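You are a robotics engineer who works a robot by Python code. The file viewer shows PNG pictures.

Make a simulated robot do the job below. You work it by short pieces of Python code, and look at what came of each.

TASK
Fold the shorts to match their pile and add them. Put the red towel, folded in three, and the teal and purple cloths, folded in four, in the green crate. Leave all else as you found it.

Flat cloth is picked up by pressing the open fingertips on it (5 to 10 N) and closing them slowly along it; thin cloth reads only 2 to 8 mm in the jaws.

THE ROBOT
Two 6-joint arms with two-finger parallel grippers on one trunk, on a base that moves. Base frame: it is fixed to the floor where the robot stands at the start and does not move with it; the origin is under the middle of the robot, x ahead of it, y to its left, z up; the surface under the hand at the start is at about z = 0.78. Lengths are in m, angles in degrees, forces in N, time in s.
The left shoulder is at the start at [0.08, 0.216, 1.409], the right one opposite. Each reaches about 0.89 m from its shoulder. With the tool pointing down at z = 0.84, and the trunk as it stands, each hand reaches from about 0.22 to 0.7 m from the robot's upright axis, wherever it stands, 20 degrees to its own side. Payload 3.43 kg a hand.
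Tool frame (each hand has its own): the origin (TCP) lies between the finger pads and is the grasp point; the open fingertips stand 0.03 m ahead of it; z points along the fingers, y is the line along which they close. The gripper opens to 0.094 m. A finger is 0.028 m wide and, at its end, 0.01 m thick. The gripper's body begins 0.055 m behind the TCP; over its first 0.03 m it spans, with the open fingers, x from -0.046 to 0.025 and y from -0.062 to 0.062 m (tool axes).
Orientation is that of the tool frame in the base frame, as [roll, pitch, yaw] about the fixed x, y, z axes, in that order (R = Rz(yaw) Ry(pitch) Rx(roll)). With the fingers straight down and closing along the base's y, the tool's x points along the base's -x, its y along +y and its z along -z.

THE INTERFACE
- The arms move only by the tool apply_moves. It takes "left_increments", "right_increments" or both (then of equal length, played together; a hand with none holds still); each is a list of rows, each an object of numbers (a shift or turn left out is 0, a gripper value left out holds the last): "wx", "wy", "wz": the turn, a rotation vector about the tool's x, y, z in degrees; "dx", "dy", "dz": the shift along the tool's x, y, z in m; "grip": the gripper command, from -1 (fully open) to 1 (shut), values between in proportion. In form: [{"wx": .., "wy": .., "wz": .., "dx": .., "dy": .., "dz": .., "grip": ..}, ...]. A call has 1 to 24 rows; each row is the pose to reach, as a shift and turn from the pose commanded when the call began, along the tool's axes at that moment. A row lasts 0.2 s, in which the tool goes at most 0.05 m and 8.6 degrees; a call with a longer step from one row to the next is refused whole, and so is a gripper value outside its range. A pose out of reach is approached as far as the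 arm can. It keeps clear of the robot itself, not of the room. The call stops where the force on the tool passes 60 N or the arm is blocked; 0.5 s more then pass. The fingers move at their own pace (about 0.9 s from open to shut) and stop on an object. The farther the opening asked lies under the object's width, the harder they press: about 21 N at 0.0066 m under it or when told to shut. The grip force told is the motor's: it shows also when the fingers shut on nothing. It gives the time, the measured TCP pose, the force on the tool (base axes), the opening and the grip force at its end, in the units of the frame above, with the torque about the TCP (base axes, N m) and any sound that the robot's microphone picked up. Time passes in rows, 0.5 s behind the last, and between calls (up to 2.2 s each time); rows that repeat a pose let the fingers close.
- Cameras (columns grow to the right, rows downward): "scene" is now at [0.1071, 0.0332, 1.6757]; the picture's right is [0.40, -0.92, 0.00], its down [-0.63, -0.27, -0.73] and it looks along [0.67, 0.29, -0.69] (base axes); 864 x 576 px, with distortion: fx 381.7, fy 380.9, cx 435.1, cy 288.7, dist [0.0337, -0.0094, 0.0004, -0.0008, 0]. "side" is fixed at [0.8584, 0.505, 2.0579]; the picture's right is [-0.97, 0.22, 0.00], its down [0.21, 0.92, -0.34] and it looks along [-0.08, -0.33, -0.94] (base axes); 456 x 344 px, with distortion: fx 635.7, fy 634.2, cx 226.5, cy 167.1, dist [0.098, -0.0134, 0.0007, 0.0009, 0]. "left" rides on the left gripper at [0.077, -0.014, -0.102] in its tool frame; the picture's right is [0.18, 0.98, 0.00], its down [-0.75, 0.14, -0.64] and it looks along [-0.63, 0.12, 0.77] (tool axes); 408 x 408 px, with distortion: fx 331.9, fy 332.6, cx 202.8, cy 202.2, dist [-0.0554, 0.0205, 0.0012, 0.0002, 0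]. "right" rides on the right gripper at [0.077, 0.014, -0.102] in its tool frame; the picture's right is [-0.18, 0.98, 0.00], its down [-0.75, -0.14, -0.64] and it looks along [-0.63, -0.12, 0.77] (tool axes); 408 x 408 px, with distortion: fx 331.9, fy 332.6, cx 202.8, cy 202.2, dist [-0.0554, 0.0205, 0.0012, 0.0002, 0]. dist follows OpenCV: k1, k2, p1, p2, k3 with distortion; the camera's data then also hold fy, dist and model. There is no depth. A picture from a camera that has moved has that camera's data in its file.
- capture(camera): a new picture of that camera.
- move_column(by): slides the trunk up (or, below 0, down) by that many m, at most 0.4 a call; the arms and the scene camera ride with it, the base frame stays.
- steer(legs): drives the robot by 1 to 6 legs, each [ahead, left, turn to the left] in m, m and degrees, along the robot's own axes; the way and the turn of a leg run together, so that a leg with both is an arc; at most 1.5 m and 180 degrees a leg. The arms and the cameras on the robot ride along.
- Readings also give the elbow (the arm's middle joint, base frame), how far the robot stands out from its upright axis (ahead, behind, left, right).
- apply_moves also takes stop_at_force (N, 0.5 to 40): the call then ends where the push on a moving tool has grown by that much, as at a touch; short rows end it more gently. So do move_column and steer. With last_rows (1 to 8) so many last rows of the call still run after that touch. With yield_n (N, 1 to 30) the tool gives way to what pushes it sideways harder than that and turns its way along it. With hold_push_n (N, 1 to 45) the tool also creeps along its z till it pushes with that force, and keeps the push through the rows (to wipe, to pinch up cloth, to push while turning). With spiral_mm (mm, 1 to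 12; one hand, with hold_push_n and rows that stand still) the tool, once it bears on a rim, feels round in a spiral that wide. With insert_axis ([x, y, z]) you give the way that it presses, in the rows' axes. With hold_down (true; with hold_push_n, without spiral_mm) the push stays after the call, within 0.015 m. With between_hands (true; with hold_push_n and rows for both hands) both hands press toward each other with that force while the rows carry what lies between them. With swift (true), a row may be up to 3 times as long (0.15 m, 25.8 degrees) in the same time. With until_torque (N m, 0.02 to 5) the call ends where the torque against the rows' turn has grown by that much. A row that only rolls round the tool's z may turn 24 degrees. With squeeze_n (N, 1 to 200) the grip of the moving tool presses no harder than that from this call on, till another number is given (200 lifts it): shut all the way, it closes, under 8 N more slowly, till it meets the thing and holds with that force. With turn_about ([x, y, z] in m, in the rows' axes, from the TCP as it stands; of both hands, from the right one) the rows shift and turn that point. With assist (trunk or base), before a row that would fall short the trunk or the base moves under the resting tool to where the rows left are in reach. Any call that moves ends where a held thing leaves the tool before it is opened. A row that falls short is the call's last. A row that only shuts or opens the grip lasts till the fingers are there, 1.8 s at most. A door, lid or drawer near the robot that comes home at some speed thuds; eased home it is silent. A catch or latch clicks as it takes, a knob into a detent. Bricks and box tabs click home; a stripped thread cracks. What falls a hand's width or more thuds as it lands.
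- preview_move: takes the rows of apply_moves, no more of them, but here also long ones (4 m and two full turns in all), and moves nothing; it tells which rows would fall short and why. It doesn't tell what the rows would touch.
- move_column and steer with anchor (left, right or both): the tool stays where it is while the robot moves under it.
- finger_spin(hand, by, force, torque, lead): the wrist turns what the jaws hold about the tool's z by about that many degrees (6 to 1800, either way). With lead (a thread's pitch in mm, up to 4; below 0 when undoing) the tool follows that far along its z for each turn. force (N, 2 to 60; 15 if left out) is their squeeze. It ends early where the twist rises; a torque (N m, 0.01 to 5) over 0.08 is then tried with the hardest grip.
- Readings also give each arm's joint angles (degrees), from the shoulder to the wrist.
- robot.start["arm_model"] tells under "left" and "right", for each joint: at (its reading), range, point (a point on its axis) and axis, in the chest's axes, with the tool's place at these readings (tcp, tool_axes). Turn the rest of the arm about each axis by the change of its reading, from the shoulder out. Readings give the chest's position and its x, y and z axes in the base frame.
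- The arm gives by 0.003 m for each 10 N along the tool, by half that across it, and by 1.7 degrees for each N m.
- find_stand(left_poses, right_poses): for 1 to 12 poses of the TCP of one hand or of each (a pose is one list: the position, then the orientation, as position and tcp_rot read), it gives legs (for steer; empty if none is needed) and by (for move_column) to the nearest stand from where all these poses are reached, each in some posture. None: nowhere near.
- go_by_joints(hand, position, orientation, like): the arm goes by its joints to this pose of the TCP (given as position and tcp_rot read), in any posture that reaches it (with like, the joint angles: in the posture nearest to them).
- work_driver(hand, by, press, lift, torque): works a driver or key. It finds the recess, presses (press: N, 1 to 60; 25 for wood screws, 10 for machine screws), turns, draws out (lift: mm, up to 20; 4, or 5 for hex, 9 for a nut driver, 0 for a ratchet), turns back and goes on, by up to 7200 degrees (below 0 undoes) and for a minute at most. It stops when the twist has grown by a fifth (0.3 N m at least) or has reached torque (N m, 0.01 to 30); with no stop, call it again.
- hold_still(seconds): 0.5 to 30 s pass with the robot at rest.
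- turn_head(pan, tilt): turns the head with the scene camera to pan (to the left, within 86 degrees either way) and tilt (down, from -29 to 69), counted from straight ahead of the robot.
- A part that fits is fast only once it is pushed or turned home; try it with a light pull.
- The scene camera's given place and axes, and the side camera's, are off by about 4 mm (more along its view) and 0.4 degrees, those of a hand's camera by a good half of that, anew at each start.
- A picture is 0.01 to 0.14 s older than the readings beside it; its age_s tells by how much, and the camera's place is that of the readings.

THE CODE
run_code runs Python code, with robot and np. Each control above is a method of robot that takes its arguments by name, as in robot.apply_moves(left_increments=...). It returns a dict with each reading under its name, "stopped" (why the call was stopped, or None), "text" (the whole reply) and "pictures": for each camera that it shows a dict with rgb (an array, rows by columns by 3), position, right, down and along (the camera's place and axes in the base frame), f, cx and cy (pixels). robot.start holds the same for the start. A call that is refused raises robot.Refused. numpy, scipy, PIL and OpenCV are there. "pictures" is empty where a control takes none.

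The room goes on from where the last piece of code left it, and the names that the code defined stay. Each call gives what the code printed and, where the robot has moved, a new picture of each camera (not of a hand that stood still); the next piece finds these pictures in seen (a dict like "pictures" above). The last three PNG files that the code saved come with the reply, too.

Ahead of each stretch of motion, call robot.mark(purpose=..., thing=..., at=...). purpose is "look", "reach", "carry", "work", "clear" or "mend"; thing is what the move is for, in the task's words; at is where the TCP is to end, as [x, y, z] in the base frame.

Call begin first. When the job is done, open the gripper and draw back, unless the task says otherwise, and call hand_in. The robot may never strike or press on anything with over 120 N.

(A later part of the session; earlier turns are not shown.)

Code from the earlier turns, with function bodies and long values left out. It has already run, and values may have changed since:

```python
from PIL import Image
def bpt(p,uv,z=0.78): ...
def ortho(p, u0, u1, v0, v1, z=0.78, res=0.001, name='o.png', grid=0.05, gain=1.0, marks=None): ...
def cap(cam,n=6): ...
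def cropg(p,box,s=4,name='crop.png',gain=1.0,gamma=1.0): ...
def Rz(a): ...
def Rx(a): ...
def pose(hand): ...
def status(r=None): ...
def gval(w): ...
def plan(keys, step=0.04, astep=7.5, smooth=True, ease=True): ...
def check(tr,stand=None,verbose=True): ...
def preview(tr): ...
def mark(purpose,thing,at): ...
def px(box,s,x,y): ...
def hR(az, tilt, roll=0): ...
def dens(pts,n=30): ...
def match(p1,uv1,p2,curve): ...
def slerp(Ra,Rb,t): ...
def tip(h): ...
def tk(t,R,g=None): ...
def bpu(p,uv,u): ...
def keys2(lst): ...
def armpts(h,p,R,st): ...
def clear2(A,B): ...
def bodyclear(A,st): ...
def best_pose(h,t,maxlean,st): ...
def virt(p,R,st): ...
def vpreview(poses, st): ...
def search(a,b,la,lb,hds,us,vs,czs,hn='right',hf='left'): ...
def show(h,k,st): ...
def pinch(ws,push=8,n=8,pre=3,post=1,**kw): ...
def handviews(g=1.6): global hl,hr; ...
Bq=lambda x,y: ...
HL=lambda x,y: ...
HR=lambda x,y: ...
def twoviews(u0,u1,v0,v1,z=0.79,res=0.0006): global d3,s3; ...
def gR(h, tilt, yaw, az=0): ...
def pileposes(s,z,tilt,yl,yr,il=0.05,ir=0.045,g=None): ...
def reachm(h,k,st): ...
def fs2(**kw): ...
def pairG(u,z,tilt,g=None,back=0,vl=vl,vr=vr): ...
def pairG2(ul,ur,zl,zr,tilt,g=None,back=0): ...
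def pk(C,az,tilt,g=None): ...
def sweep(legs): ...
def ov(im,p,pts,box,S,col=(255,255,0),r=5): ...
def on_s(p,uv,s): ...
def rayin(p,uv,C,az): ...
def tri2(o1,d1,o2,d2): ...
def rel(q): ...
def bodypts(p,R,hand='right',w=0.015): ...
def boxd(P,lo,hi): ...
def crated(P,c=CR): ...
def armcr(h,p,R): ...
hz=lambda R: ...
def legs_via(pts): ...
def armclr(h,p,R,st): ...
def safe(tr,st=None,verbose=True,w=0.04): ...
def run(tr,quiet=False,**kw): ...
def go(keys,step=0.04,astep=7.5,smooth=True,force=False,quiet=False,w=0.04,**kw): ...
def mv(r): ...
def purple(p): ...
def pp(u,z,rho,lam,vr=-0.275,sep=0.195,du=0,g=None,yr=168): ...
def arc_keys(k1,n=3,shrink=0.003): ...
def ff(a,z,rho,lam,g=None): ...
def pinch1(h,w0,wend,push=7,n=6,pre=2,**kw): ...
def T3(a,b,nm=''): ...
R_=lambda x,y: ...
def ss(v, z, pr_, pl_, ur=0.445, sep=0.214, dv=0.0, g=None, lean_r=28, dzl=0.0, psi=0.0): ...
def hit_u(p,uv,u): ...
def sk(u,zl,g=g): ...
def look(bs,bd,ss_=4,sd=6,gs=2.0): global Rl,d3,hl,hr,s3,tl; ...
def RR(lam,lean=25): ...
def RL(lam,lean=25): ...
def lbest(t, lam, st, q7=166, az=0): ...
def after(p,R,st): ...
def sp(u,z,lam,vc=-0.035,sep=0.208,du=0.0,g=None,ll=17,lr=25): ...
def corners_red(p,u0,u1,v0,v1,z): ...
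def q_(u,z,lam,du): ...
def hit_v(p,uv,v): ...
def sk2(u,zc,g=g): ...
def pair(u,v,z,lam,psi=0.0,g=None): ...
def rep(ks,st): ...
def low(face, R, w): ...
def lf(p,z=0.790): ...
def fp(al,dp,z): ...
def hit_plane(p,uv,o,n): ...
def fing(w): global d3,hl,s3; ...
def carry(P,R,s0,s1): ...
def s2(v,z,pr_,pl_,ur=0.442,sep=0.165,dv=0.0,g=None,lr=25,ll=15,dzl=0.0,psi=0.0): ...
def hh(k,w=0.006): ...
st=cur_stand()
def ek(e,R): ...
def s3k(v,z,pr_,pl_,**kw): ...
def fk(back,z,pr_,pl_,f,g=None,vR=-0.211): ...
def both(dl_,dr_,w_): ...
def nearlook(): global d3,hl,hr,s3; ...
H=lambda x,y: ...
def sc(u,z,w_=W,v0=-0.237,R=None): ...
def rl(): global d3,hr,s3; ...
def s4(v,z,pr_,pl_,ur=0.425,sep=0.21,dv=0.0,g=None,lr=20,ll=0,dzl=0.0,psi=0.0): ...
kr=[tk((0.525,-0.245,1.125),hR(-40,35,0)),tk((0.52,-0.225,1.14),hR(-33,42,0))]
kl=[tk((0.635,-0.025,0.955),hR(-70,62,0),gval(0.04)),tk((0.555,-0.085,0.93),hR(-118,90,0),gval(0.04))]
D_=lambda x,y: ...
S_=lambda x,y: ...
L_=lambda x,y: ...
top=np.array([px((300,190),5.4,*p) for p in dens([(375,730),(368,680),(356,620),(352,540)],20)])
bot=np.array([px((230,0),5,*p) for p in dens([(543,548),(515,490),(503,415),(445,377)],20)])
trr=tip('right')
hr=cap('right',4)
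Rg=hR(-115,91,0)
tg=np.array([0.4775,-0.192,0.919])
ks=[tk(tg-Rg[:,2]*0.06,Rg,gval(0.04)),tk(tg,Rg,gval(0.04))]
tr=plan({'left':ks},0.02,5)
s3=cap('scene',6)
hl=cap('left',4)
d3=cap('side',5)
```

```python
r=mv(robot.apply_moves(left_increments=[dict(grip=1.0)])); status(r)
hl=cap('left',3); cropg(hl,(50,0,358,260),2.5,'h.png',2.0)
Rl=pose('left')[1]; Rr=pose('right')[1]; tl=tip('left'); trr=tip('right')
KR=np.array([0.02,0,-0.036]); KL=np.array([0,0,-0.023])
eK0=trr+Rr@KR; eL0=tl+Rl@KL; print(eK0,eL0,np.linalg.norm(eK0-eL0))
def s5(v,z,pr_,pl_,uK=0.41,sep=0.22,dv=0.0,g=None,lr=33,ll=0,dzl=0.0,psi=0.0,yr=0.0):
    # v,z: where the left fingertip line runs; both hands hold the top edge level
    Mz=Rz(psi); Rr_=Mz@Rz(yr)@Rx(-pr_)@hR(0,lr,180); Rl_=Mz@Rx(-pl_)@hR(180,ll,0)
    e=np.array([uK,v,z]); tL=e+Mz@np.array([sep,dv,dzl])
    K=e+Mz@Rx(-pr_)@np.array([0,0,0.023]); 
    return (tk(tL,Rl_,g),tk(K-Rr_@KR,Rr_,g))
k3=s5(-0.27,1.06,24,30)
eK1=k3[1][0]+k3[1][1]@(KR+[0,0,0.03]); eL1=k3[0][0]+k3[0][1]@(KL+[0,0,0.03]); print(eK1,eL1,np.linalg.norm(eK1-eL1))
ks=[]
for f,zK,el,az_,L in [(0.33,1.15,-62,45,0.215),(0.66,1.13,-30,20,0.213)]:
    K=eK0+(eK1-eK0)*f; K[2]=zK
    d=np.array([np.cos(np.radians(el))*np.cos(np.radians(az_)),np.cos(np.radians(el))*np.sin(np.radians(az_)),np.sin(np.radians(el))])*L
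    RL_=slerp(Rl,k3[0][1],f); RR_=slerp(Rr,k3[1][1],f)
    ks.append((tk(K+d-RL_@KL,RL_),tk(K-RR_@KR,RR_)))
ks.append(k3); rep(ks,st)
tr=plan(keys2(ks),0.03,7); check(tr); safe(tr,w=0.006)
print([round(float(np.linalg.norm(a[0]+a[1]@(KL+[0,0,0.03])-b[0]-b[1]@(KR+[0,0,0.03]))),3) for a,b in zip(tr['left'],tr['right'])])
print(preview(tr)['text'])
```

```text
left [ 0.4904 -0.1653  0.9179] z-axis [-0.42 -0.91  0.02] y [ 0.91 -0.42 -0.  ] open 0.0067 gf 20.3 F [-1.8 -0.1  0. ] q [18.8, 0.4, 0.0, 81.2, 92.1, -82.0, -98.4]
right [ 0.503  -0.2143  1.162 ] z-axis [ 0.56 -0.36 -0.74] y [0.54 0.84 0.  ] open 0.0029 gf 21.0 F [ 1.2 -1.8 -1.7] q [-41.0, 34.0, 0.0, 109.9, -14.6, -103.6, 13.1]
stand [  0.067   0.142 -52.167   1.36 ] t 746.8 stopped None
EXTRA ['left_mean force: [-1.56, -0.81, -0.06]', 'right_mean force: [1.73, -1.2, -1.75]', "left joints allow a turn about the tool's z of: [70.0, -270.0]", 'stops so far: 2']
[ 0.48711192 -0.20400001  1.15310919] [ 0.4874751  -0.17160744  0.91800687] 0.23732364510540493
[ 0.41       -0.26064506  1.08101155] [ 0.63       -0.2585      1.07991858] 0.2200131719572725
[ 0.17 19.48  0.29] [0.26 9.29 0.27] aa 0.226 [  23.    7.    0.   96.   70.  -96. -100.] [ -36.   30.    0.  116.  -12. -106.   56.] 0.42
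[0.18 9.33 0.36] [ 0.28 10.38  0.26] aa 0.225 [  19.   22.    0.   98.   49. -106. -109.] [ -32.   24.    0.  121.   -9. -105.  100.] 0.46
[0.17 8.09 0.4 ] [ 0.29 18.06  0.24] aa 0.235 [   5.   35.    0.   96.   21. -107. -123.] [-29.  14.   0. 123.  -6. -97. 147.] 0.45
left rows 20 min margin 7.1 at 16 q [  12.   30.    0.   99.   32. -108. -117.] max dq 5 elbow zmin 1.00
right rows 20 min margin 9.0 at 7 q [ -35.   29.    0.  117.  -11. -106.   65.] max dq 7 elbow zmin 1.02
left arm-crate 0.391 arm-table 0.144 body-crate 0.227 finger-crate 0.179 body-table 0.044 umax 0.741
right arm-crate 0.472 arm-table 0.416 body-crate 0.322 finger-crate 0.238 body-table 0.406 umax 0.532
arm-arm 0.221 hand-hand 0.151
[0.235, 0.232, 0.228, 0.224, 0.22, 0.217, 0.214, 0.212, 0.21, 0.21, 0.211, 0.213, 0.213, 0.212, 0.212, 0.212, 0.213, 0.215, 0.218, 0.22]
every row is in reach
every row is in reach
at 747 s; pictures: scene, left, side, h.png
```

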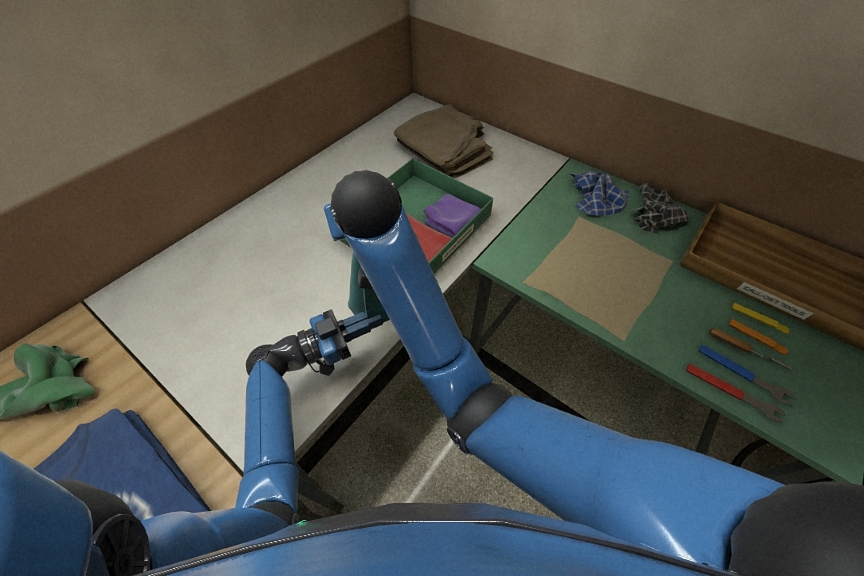

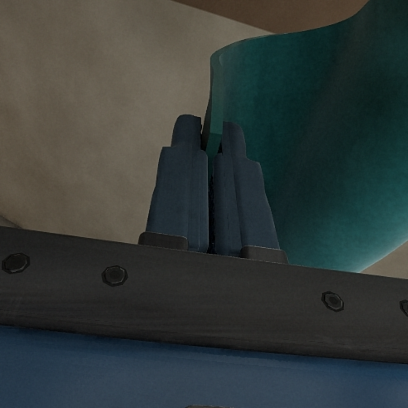

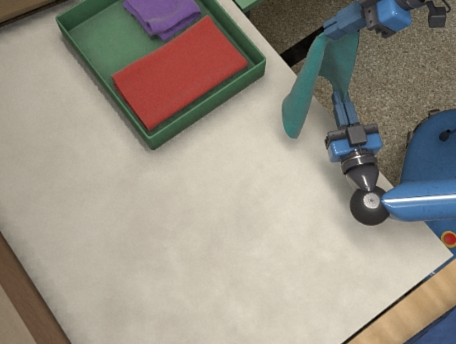

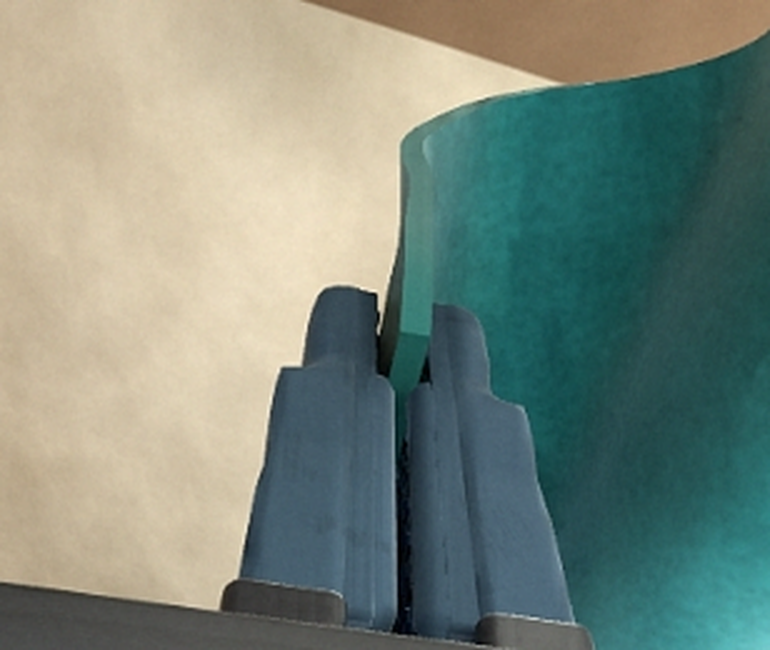

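```python
k3=s5(-0.27,1.065,25,31,sep=0.226,uK=0.408)
ks[-1]=k3
mark('work','teal cloth: spread it between the hands',k3[1][0])
r=go(keys2(ks),0.03,7,w=0.006)
for i in range(6): robot.capture(camera='side')
look((270,130,520,380),(190,0,390,170),3.8,4.5)
```

```text
left [ 0.6338 -0.254   1.0922] z-axis [ 0.01 -0.52 -0.86] y [-0.   -0.86  0.52] open 0.0032 gf 21.3 F [ 0.1  1.9 -0.5] q [6.0, 34.8, 0.0, 97.1, 21.7, -106.8, -122.9]
right [ 0.3949 -0.2669  1.0714] z-axis [ 0.55 -0.35 -0.76] y [-0.   -0.91  0.42] open 0.0029 gf 21.1 F [ 0.1 -1.5 -1.6] q [-29.3, 14.0, 0.0, 123.6, -6.5, -97.4, 146.5]
stand [  0.068   0.142 -52.167   1.36 ] t 751.7 stopped None
EXTRA ["left joints allow a turn about the tool's z of: [50.0, -290.0]", "right joints allow a turn about the tool's z of: [20.0, -310.0]", 'stops so far: 2']
at 753 s; pictures: scene, right, left, side, a.png, b.png, h.png
```

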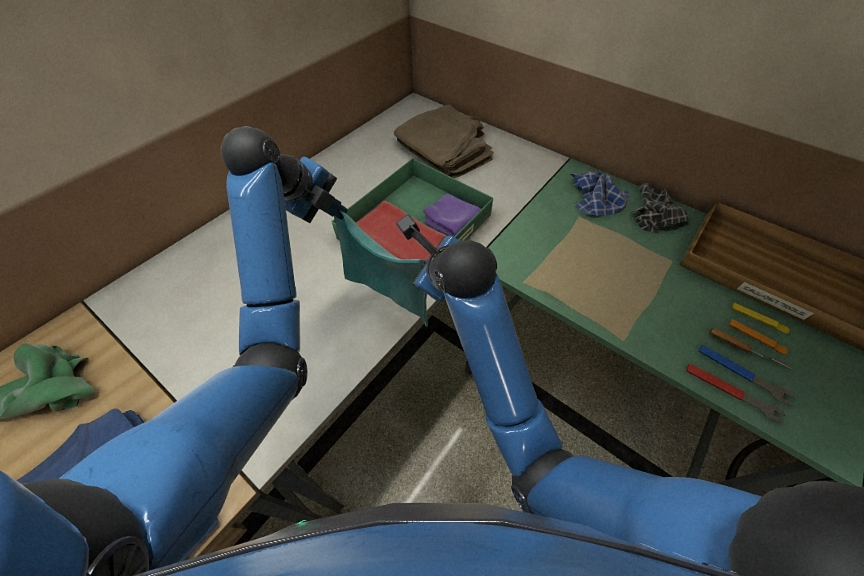

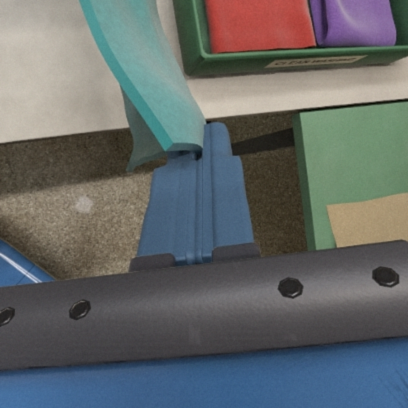

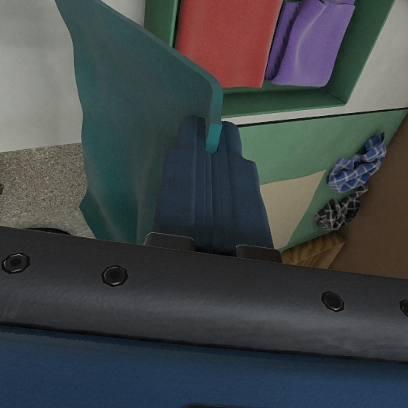

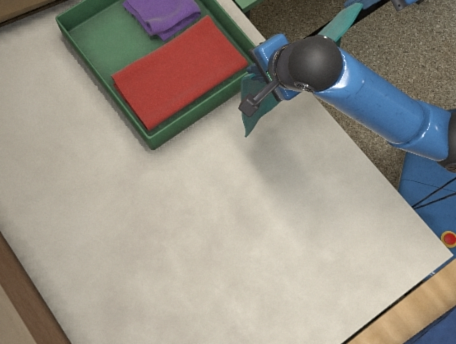

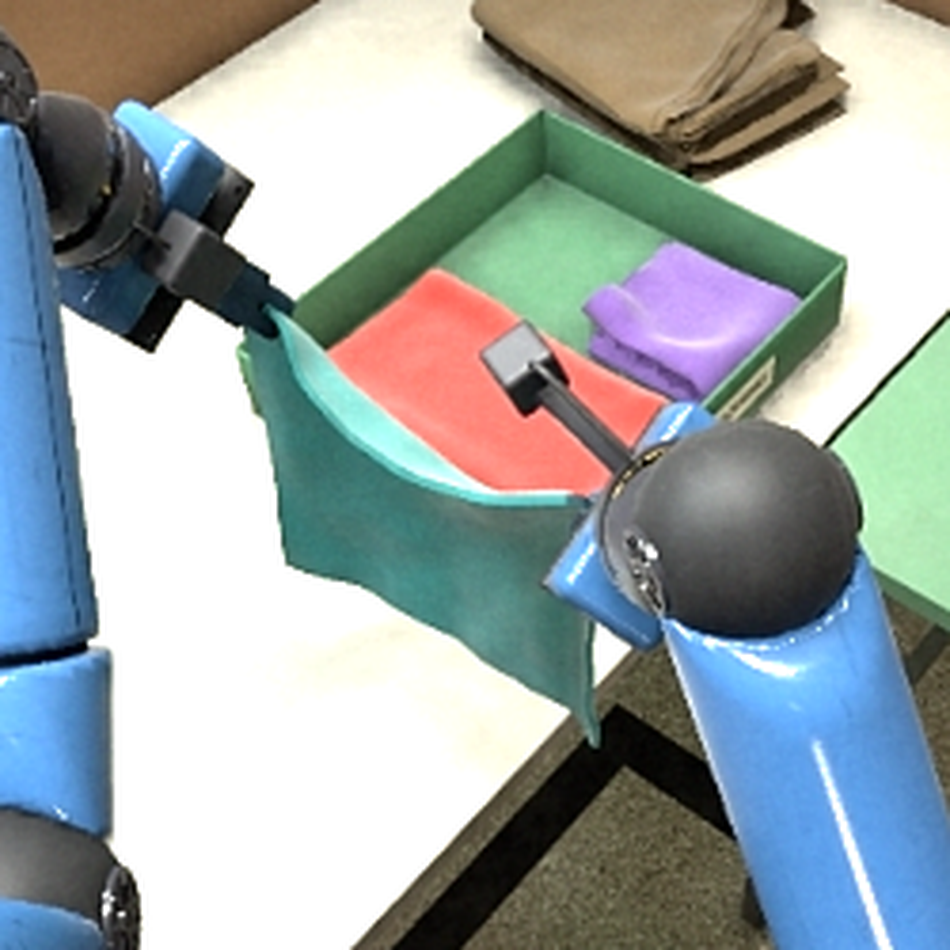

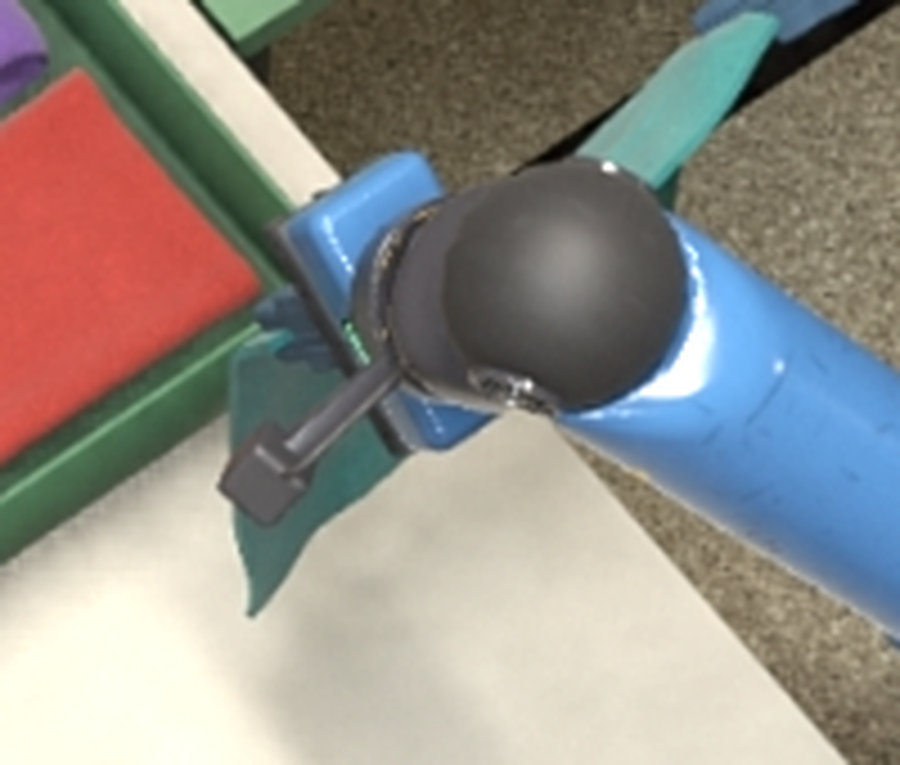

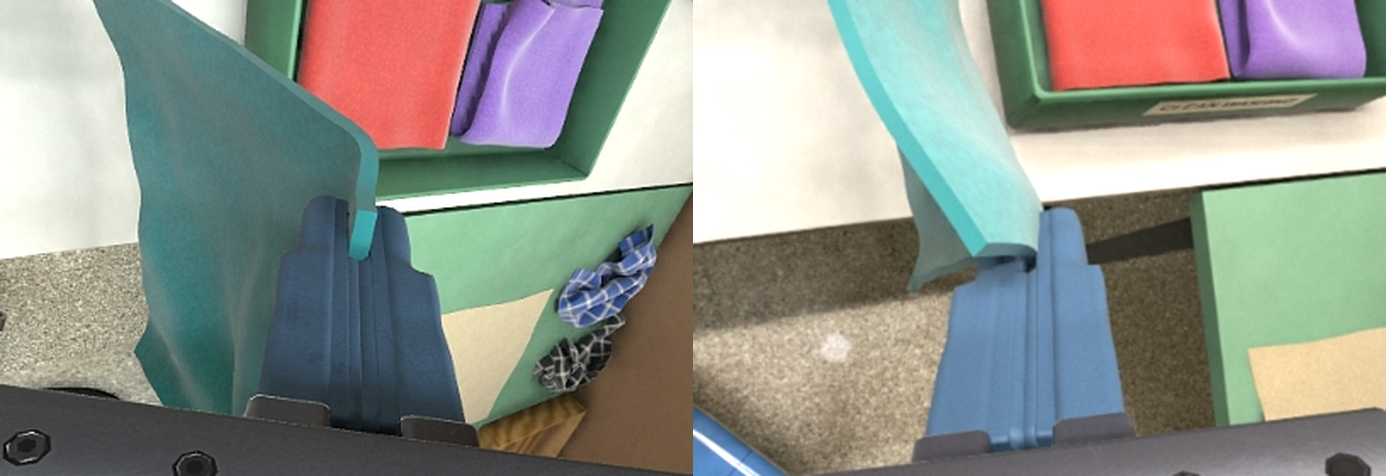

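```python
D_=lambda x,y:(d3,px((190,0),4.5,x,y)); S_=lambda x,y:(s3,px((270,130),3.8,x,y)); L_=lambda x,y:(hl,px((0,0),1.7,x,y)); H=lambda x,y:(hr,px((0,0),1.7,x-693,y))
T3(D_(252,617),S_(288,563),'bottom far'); T3(L_(135,352),S_(595,745),'bottom near'); T3(H(910,290),S_(595,745),'bottom near')
Kp=T3(H(983,250),S_(570,500),'K'); print('K in right tip frame',pose('right')[1].T@(Kp-tip('right')))
T3(D_(238,352),L_(367,213),'top far')
top=np.array([px((270,130),3.8,*p) for p in dens([(570,500),(490,497),(420,480),(360,445),(310,395),(285,340),(275,310)],20)])
for p in [(940,195),(895,130),(860,65),(840,5)]: print(match(hr,px((0,0),1.7,p[0]-693,p[1]),s3,top))
print(tip('left'),tip('right'))
```

```text
bottom far [ 0.6603 -0.2535  0.8393] 0.0043 in left tip frame [ 0.0247 -0.1315  0.1863]
bottom near [ 0.4123 -0.2657  0.8437] 0.0014 in left tip frame [-0.2233 -0.1186  0.1869]
bottom near [ 0.4102 -0.2634  0.8501] 0.0007 in left tip frame [-0.2253 -0.1172  0.1802]
K [ 0.4094 -0.2508  1.0954] 0.002 in left tip frame [-0.2244 -0.0009 -0.0361]
K in right tip frame [ 0.02780601 -0.00454932 -0.04593112]
top far [ 0.6584 -0.2666  1.0804] 0.0138 in left tip frame [ 0.0244  0.0047 -0.0132]
[([0.42, -0.244, 1.095], np.float64(0.0009))]
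[([0.433, -0.239, 1.091], np.float64(0.0009))]
[([0.446, -0.235, 1.086], np.float64(0.0004))]
[([0.459, -0.234, 1.082], np.float64(0.0008))]
[ 0.63406854 -0.26949596  1.0665397 ] [ 0.41128464 -0.27747558  1.04863106]
at 753 s; pictures: none, as the robot has not moved
```

```python
KR=np.array([0.028,-0.004,-0.046])
def s6(v,z,pr_,pl_,yr=0.0,**kw):
    d=dict(sep=0.226,uK=0.408,yr=yr); d.update(kw); return s5(v,z,pr_,pl_,**d)
seq=[(-0.285,1.014,26,33,0),(-0.281,0.994,26,32,0),(-0.247,0.979,24,30,0),(-0.19,0.955,21,27,2),(-0.145,0.924,18,25,6),(-0.115,0.887,16,24,9)]
ks=[s6(*a) for a in seq]; rep(ks,st)
tr=plan(keys2(ks),0.016,4); check(tr); safe(tr,w=0.006); print(preview(tr)['text'])
```

```text
[ 0.15 18.1   0.38] [ 0.26 27.31  0.24] aa 0.243 [   5.   31.    0.   91.   22.  -97. -126.] [-26.   9.   0. 117.  -5. -85. 145.] 0.42
[ 0.15 19.66  0.38] [ 0.25 26.52  0.24] aa 0.243 [   5.   30.    0.   90.   21.  -95. -127.] [-27.   7.   0. 115.  -6. -82. 145.] 0.4
[ 0.16 17.07  0.36] [ 0.26 21.91  0.23] aa 0.243 [   8.   27.    0.   94.   21.  -98. -128.] [-31.   5.   0. 116.  -7. -81. 150.] 0.41
[ 0.19 13.56  0.35] [ 0.26 16.    0.22] aa 0.243 [  12.   21.    0.  100.   21. -101. -132.] [-38.   1.   0. 116.  -8. -80. 156.] 0.42
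[ 0.2  13.55  0.33] [ 0.25 13.83  0.21] aa 0.242 [  16.   16.    0.  102.   20. -101. -137.] [-42.  -1.   0. 114.  -6. -76. 158.] 0.42
[ 0.19 16.72  0.31] [ 0.23 12.68  0.21] aa 0.242 [  18.   12.    0.  101.   20.  -98. -141.] [-45.  -3.   0. 109.  -4. -70. 159.] 0.41
left rows 18 min margin 9.8 at 0 q [   6.   34.    0.   96.   22. -105. -123.] max dq 3 elbow zmin 1.01
right rows 18 min margin 12.6 at 17 q [-45.  -3.   0. 109.  -4. -70. 159.] max dq 3 elbow zmin 1.00
left arm-crate 0.402 arm-table 0.248 body-crate 0.252 finger-crate 0.167 body-table 0.159 umax 0.731
right arm-crate 0.408 arm-table 0.325 body-crate 0.255 finger-crate 0.172 body-table 8.220 umax 0.431
arm-arm 0.241 hand-hand 0.156
every row is in reach
every row is in reach
at 753 s; pictures: scene, side
```

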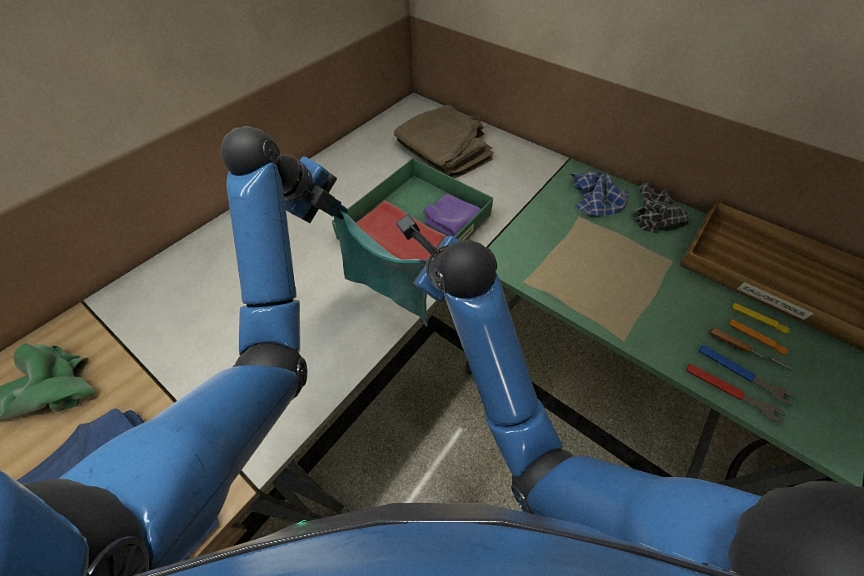

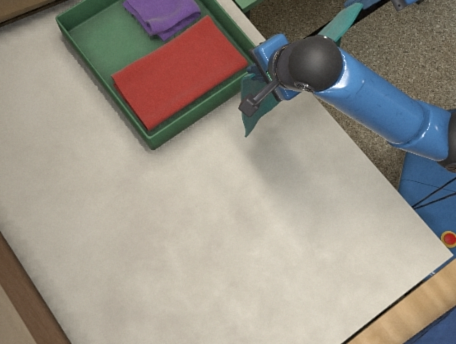

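```python
seq=[(-0.29,1.016,26,33,0),(-0.283,1.000,26,32,0),(-0.252,0.986,24,30,0),(-0.195,0.96,21,27,0),(-0.148,0.926,18,25,2),(-0.115,0.887,16,24,4)]
ks=[s6(*a) for a in seq]
mark('work','teal cloth: lay it for the first fold',ks[-1][1][0])
r=go(keys2(ks),0.016,4,w=0.006)
look((270,200,520,450),(210,20,410,200),3.8,4.5)
twoviews(0.38,0.72,-0.34,-0.04,z=0.784,res=0.0005)
```

```text
left [ 0.6335 -0.1024  0.914 ] z-axis [-0.01 -0.41 -0.91] y [ 0.   -0.91  0.41] open 0.0032 gf 21.0 F [ 0.5 -0.2  0.2] q [18.7, 11.9, 0.0, 100.8, 20.3, -98.8, -140.9]
right [ 0.3931 -0.1218  0.8824] z-axis [ 0.56 -0.2  -0.81] y [ 0.07 -0.96  0.28] open 0.0029 gf 20.8 F [-0.5 -3.4 -0.8] q [-47.2, -2.9, 0.0, 108.8, -9.0, -71.0, 166.3]
stand [  0.067   0.142 -52.169   1.36 ] t 757.7 stopped None
EXTRA ["left joints allow a turn about the tool's z of: [30.0, -310.0]", "right joints allow a turn about the tool's z of: [0.0, -330.0]", 'stops so far: 2']
at 758 s; pictures: scene, right, left, side, b.png, h.png, o.png
```

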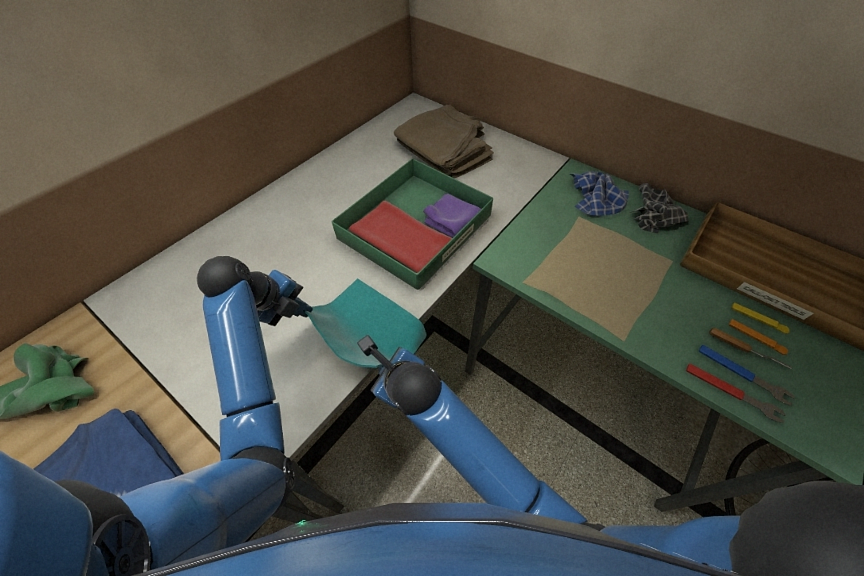

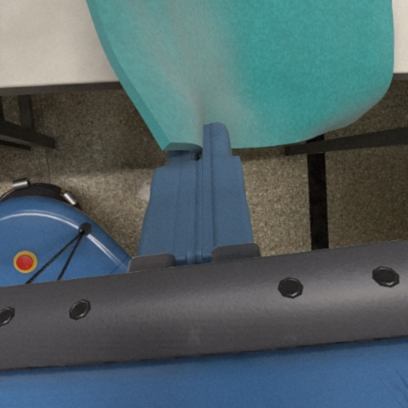

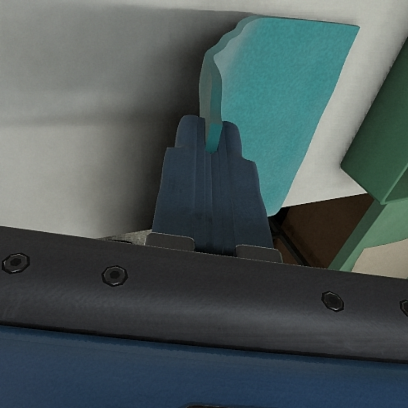

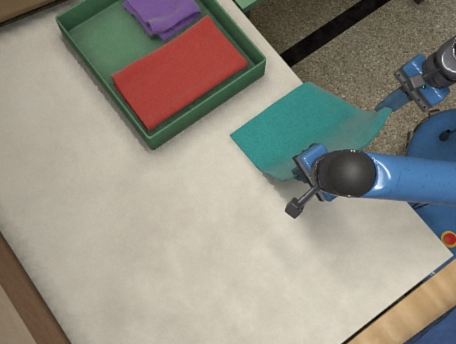

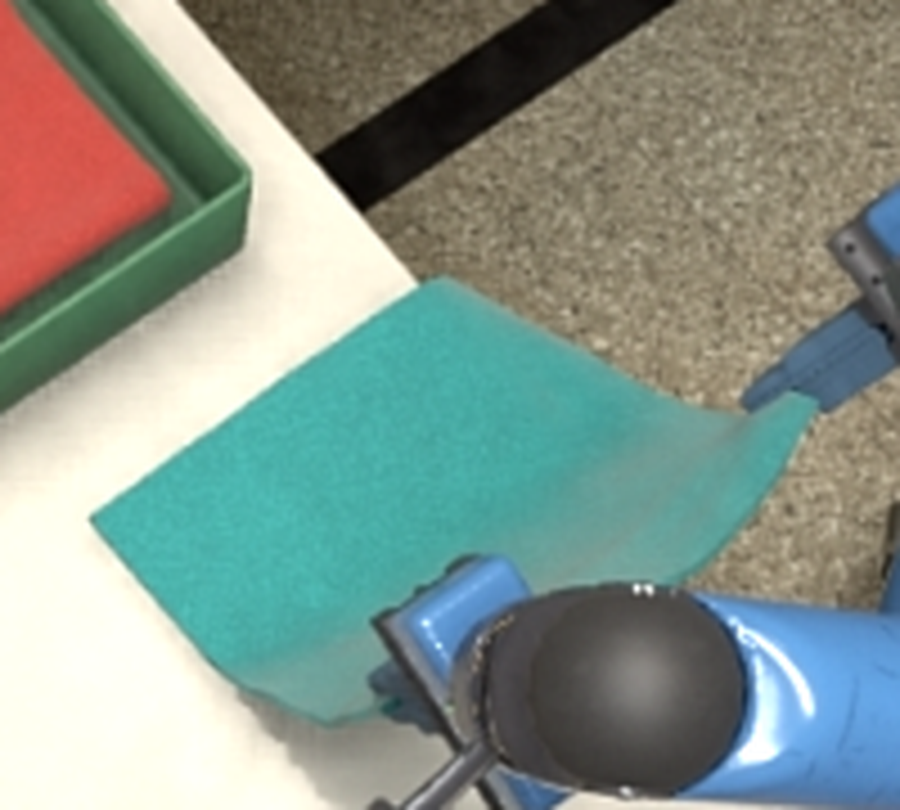

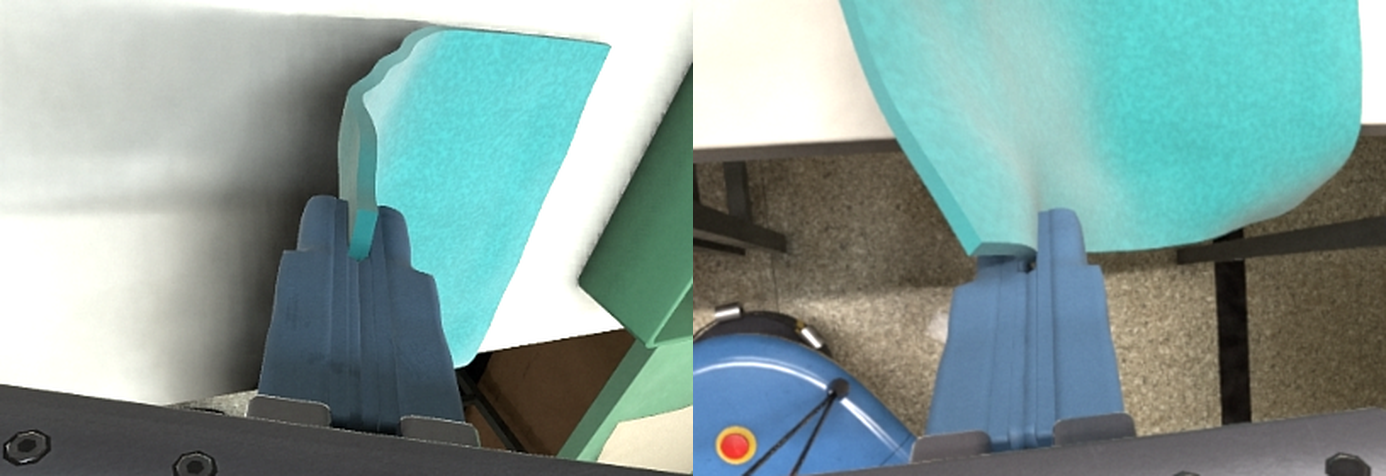

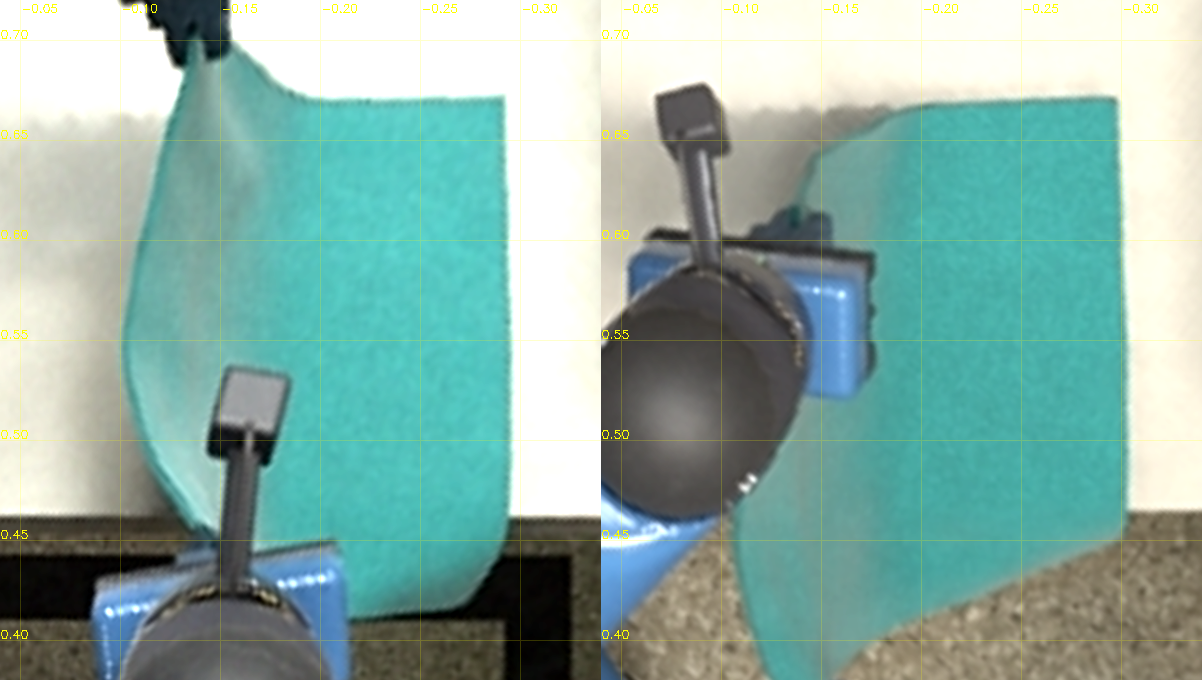

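```python
hl=cap('left',5); cropg(hl,(170,0,380,170),5,'h.png',1.7)
Rl=pose('left')[1]; tl=tip('left')
pts=[(610,45),(520,37),(430,27),(405,45),(380,65),(358,92),(360,130),(366,170),(367,213)]
P=[]
us=np.linspace(0.671,0.658,len(pts))
for p,u in zip(pts,us):
    q=hit_u(hl,px((0,0),1.7,*p),u); P.append(q); print(p,q.round(3))
P=np.array(P); print(np.linalg.norm(np.diff(P,axis=0),axis=1).sum())
print(bpt(hl,px((0,0),1.7,610,45),0.784),bpt(hl,px((0,0),1.7,430,27),0.784),hit_u(hr,(1360-693)/1.7*np.array([1,0])+[0,122/1.7],0.462))
D_=lambda x,y:(d3,px((210,20),4.5,x,y))
sil=np.array([px((210,20),4.5,*p) for p in dens([(90,518),(160,600),(225,672),(270,697),(325,722),(360,718),(385,705)],20)])
for p in pts: print(match(hl,px((0,0),1.7,*p),d3,sil))
```

```text
(610, 45) [ 0.671 -0.307  0.773]
(520, 37) [ 0.669 -0.245  0.777]
(430, 27) [ 0.668 -0.198  0.773]
(405, 45) [ 0.666 -0.17   0.803]
(380, 65) [ 0.665 -0.147  0.826]
(358, 92) [ 0.663 -0.129  0.85 ]
(360, 130) [ 0.661 -0.118  0.875]
(366, 170) [ 0.66  -0.111  0.895]
(367, 213) [ 0.658 -0.104  0.911]
0.2790401534835828
[ 0.67283324 -0.29506204  0.784     ] [ 0.66975753 -0.19082041  0.784     ] [ 0.462      -0.29487966  0.78053508]
[([0.683, -0.229, 0.842], np.float64(0.0)), ([0.693, -0.163, 0.9], np.float64(0.0001))]
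[([0.683, -0.178, 0.853], np.float64(0.0009))]
[([0.665, -0.198, 0.775], np.float64(0.0054))]
[([0.602, -0.345, 0.516], np.float64(0.0001)), ([0.656, -0.199, 0.755], np.float64(0.0001))]
[([0.654, -0.171, 0.785], np.float64(0.0005))]
[([0.654, -0.144, 0.821], np.float64(0.0002))]
[([0.654, -0.129, 0.855], np.float64(0.0007))]
[([0.652, -0.12, 0.879], np.float64(0.0001))]
[([0.646, -0.116, 0.89], np.float64(0.0002))]
at 758 s; pictures: h.png
```

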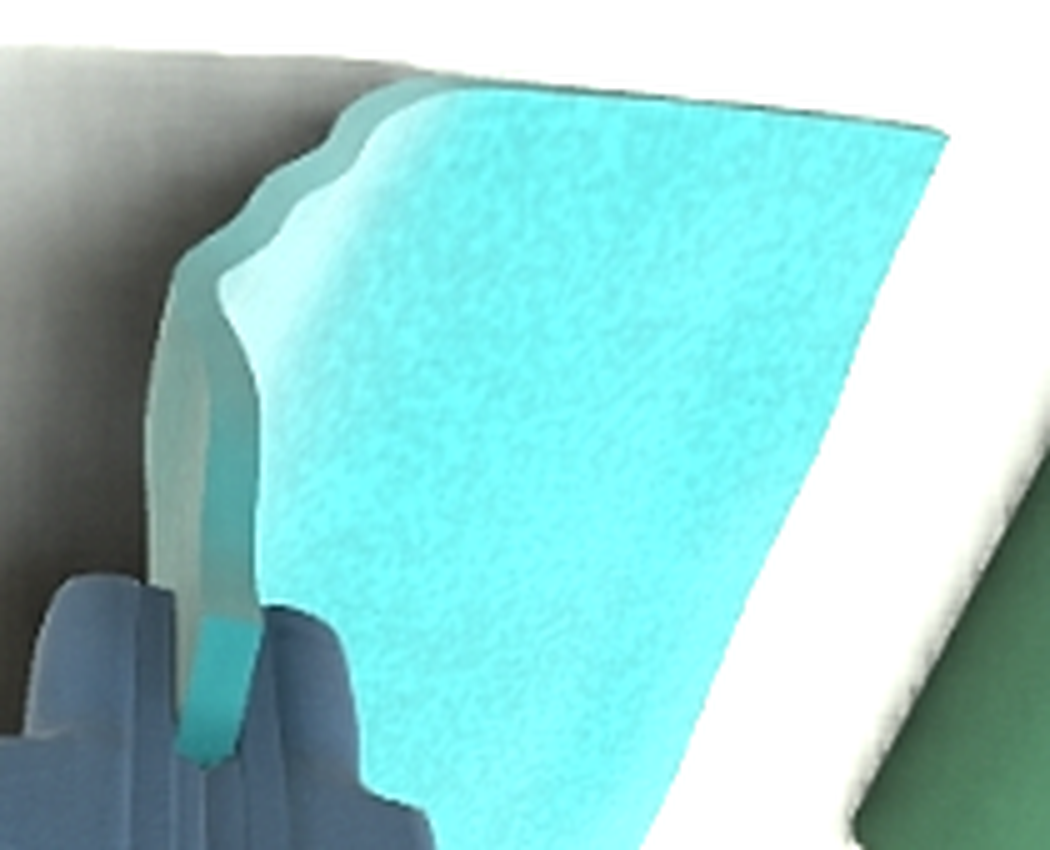

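```python
DV=0.034; VE=-0.296+DV; VF=VE+0.030
seq=[(-0.115+DV,0.886,16,24,11),(VF+0.10,0.889,8,12,6),(VF+0.066,0.860,-3,3,2),(VF+0.04,0.834,-11,-3,0)]
ks=[s6(*a) for a in seq]; rep(ks+[s6(VF,0.795,-22,-9)],st)
mark('work','teal cloth: first fold',s6(VF,0.795,-22,-9)[1][0])
tr=plan(keys2(ks),0.014,4); check(tr); ok=safe(tr,w=0.006)
r=go(keys2(ks),0.014,4,w=0.006)
look((270,200,520,450),(210,20,410,200),3.8,4.5)
twoviews(0.38,0.72,-0.32,-0.06,z=0.786,res=0.0005)
```

```text
[ 0.21 14.74  0.3 ] [0.23 9.56 0.2 ] aa 0.236 [  23.    9.    0.  104.   21. -100. -144.] [-50.  -3.   0. 109.  -6. -70. 162.] 0.43
[0.17 9.95 0.33] [ 0.22 12.85  0.22] aa 0.243 [  12.   18.    0.   95.    9. -105. -137.] [-40.  -1.   0. 108.   4. -73. 159.] 0.39
[ 0.11 12.28  0.36] [ 0.19 15.28  0.23] aa 0.243 [   6.   25.    0.   80.    2. -103. -133.] [-31.   1.   0. 101.  16. -72. 157.] 0.32
[ 0.07 16.72  0.38] [ 0.16 19.22  0.23] aa 0.243 [   2.   32.    0.   64.   -2.  -98. -130.] [-25.   3.   0.  92.  25. -71. 153.] 0.27
[ 0.   21.53  0.43] [ 0.1  29.46  0.26] aa 0.244 [  -2.   50.    0.   24.   -5.  -81. -125.] [-16.  10.   0.  75.  37. -71. 143.] 0.2
left rows 15 min margin 9.7 at 7 q [  11.   19.    0.   94.    9. -105. -136.] max dq 5 elbow zmin 1.01
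right rows 15 min margin 5.8 at 0 q [-49.  -3.   0. 109.  -9. -71. 166.] max dq 3 elbow zmin 1.00
left arm-crate 0.273 arm-table 0.247 body-crate 0.124 finger-crate 0.148 body-table 0.136 umax 0.732
right arm-crate 0.310 arm-table 0.282 body-crate 0.165 finger-crate 0.183 body-table 8.220 umax 0.432
arm-arm 0.236 hand-hand 0.156
left [ 0.6339 -0.1933  0.8641] z-axis [ 0.01  0.05 -1.  ] y [-0.   -1.   -0.05] open 0.0032 gf 21.5 F [ 0.3  2.  -0.3] q [2.0, 31.4, 0.0, 65.0, -2.0, -98.3, -130.2]
right [ 0.3932 -0.1948  0.827 ] z-axis [ 0.55  0.16 -0.82] y [ 0.   -0.98 -0.19] open 0.0029 gf 21.0 F [ 1.5 -1.7  0.2] q [-24.5, 3.3, 0.0, 92.4, 24.9, -70.8, 152.5]
stand [  0.067   0.143 -52.167   1.36 ] t 761.7 stopped None
EXTRA ["left joints allow a turn about the tool's z of: [40.0, -300.0]", "right joints allow a turn about the tool's z of: [20.0, -320.0]", 'stops so far: 2']
at 762 s; pictures: scene, right, left, side, b.png, h.png, o.png
```

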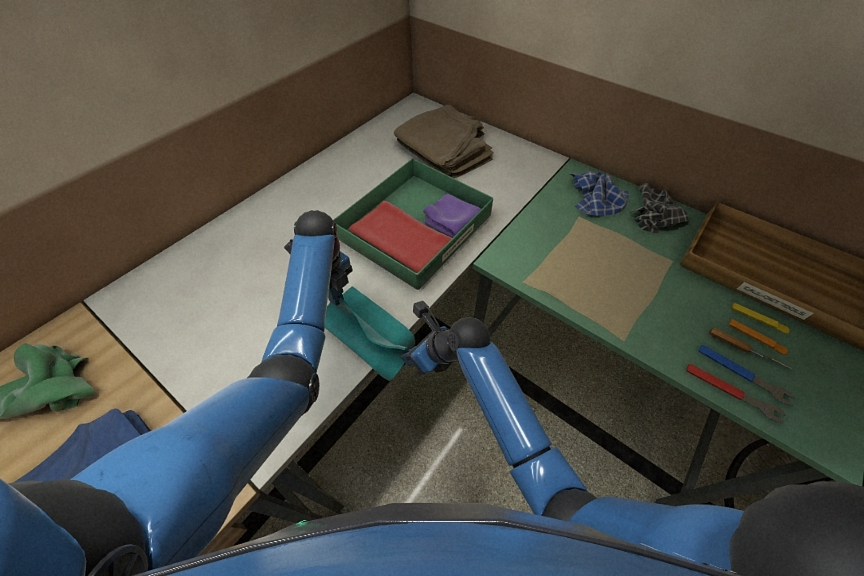

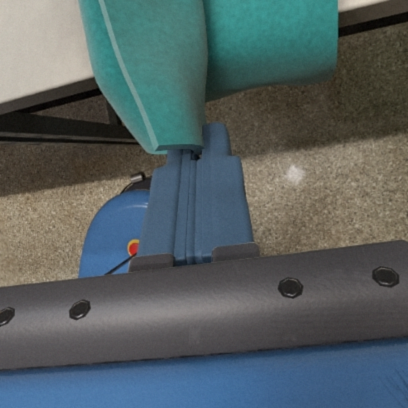

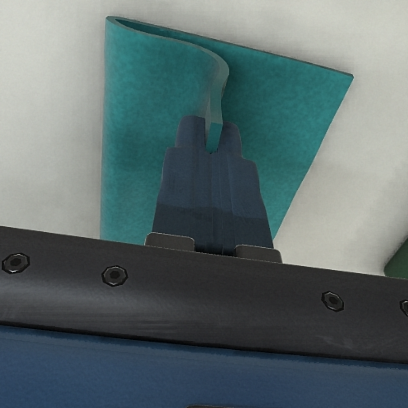

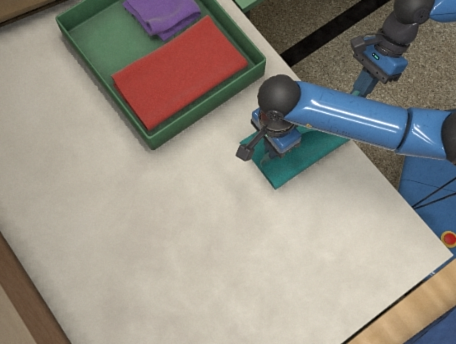

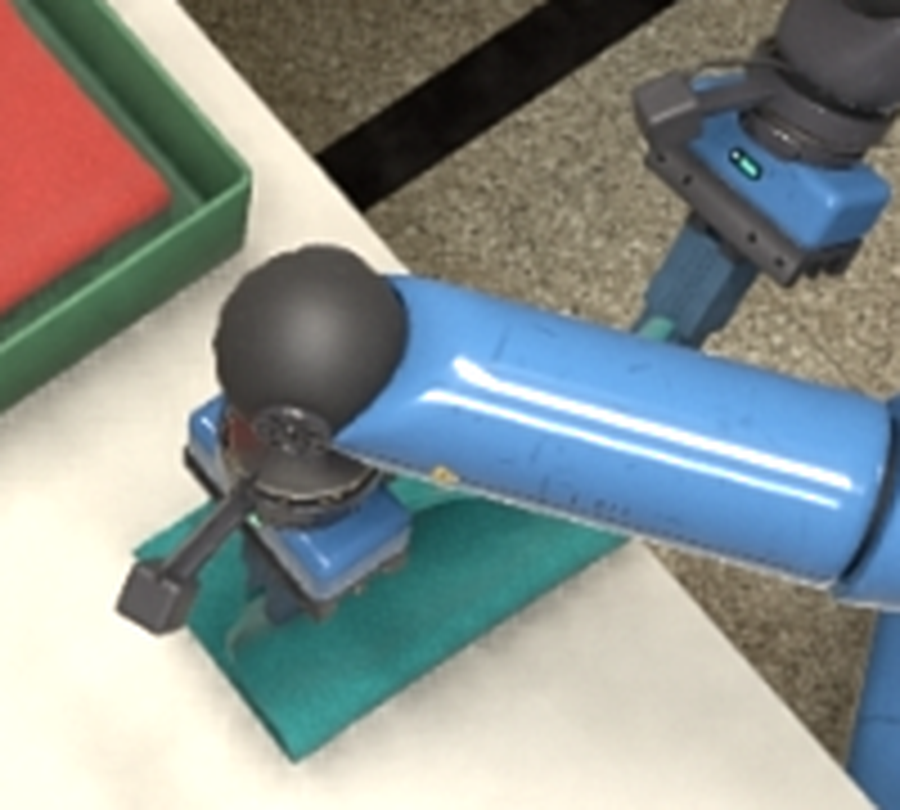

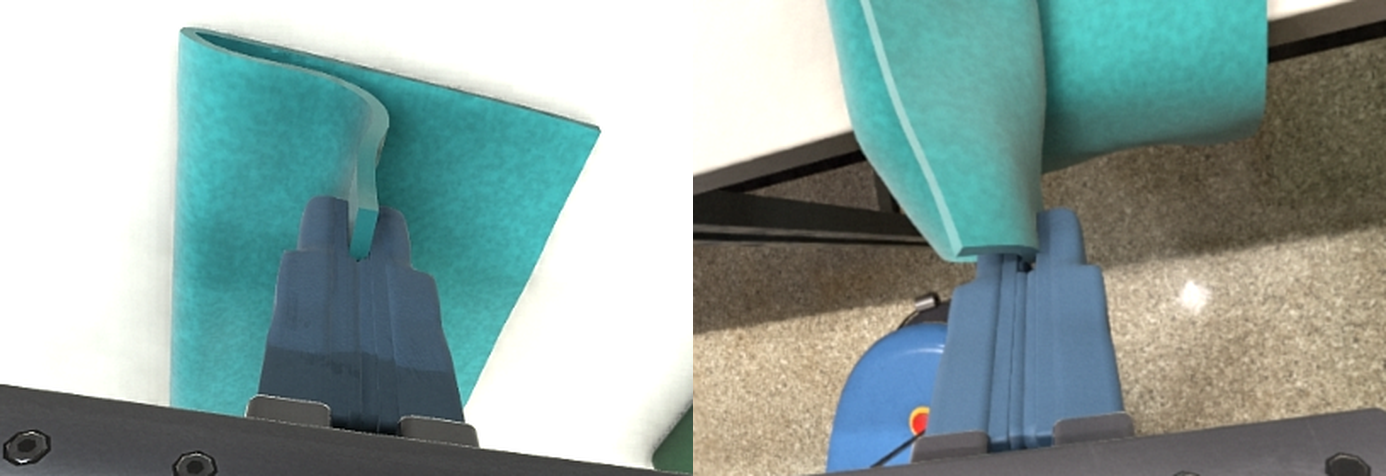

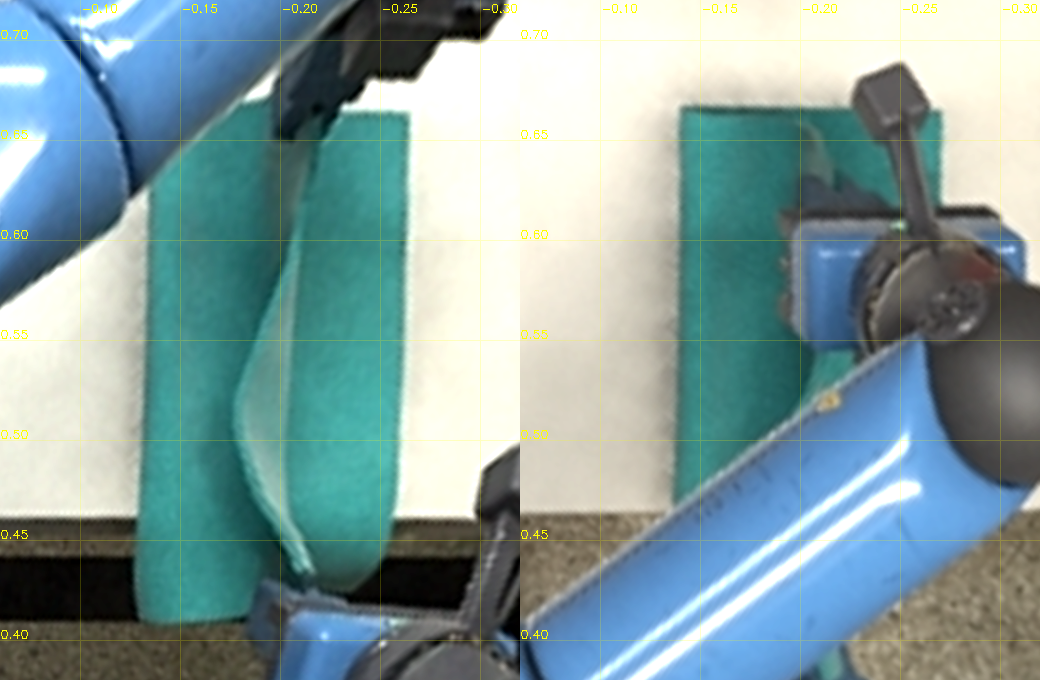

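```python
def foldm():
    global hl,hr,s3,d3
    hl=cap('left',4); hr=cap('right',4); s3=cap('scene',4); d3=cap('side',4)
    a=ortho(s3,0.40,0.70,-0.30,-0.10,z=0.786,res=0.0004,name=None,grid=0.02,gain=1.7)
    b=ortho(hl,0.40,0.70,-0.30,-0.10,z=0.786,res=0.0004,name=None,grid=0.02,gain=1.5)
    c=ortho(hr,0.40,0.70,-0.30,-0.10,z=0.786,res=0.0004,name=None,grid=0.02,gain=1.4)
    Image.fromarray(np.hstack([a,b,c])).save('o.png')
ks=[s6(VF+0.036,0.841,-14,-4),s6(VF+0.030,0.841,-16,-5)]
r=go(keys2(ks),0.008,4,w=0.006)
foldm(); handviews(1.6)
```

```text
left [ 0.6337 -0.2045  0.8717] z-axis [ 0.    0.09 -1.  ] y [ 0.01 -1.   -0.09] open 0.0032 gf 21.1 F [ 0.2 -0.4 -0.3] q [0.7, 34.7, 0.0, 60.6, -3.4, -99.3, -128.6]
right [ 0.3933 -0.2043  0.8351] z-axis [ 0.54  0.23 -0.81] y [ 0.   -0.96 -0.27] open 0.0029 gf 20.9 F [-2.7 -2.1  0.7] q [-21.5, 5.4, 0.0, 90.9, 29.4, -74.9, 151.7]
stand [  0.067   0.143 -52.162   1.36 ] t 762.8 stopped None
EXTRA ["left joints allow a turn about the tool's z of: [40.0, -300.0]", "right joints allow a turn about the tool's z of: [20.0, -320.0]", 'stops so far: 2']
at 764 s; pictures: scene, right, left, side, o.png, h.png
```

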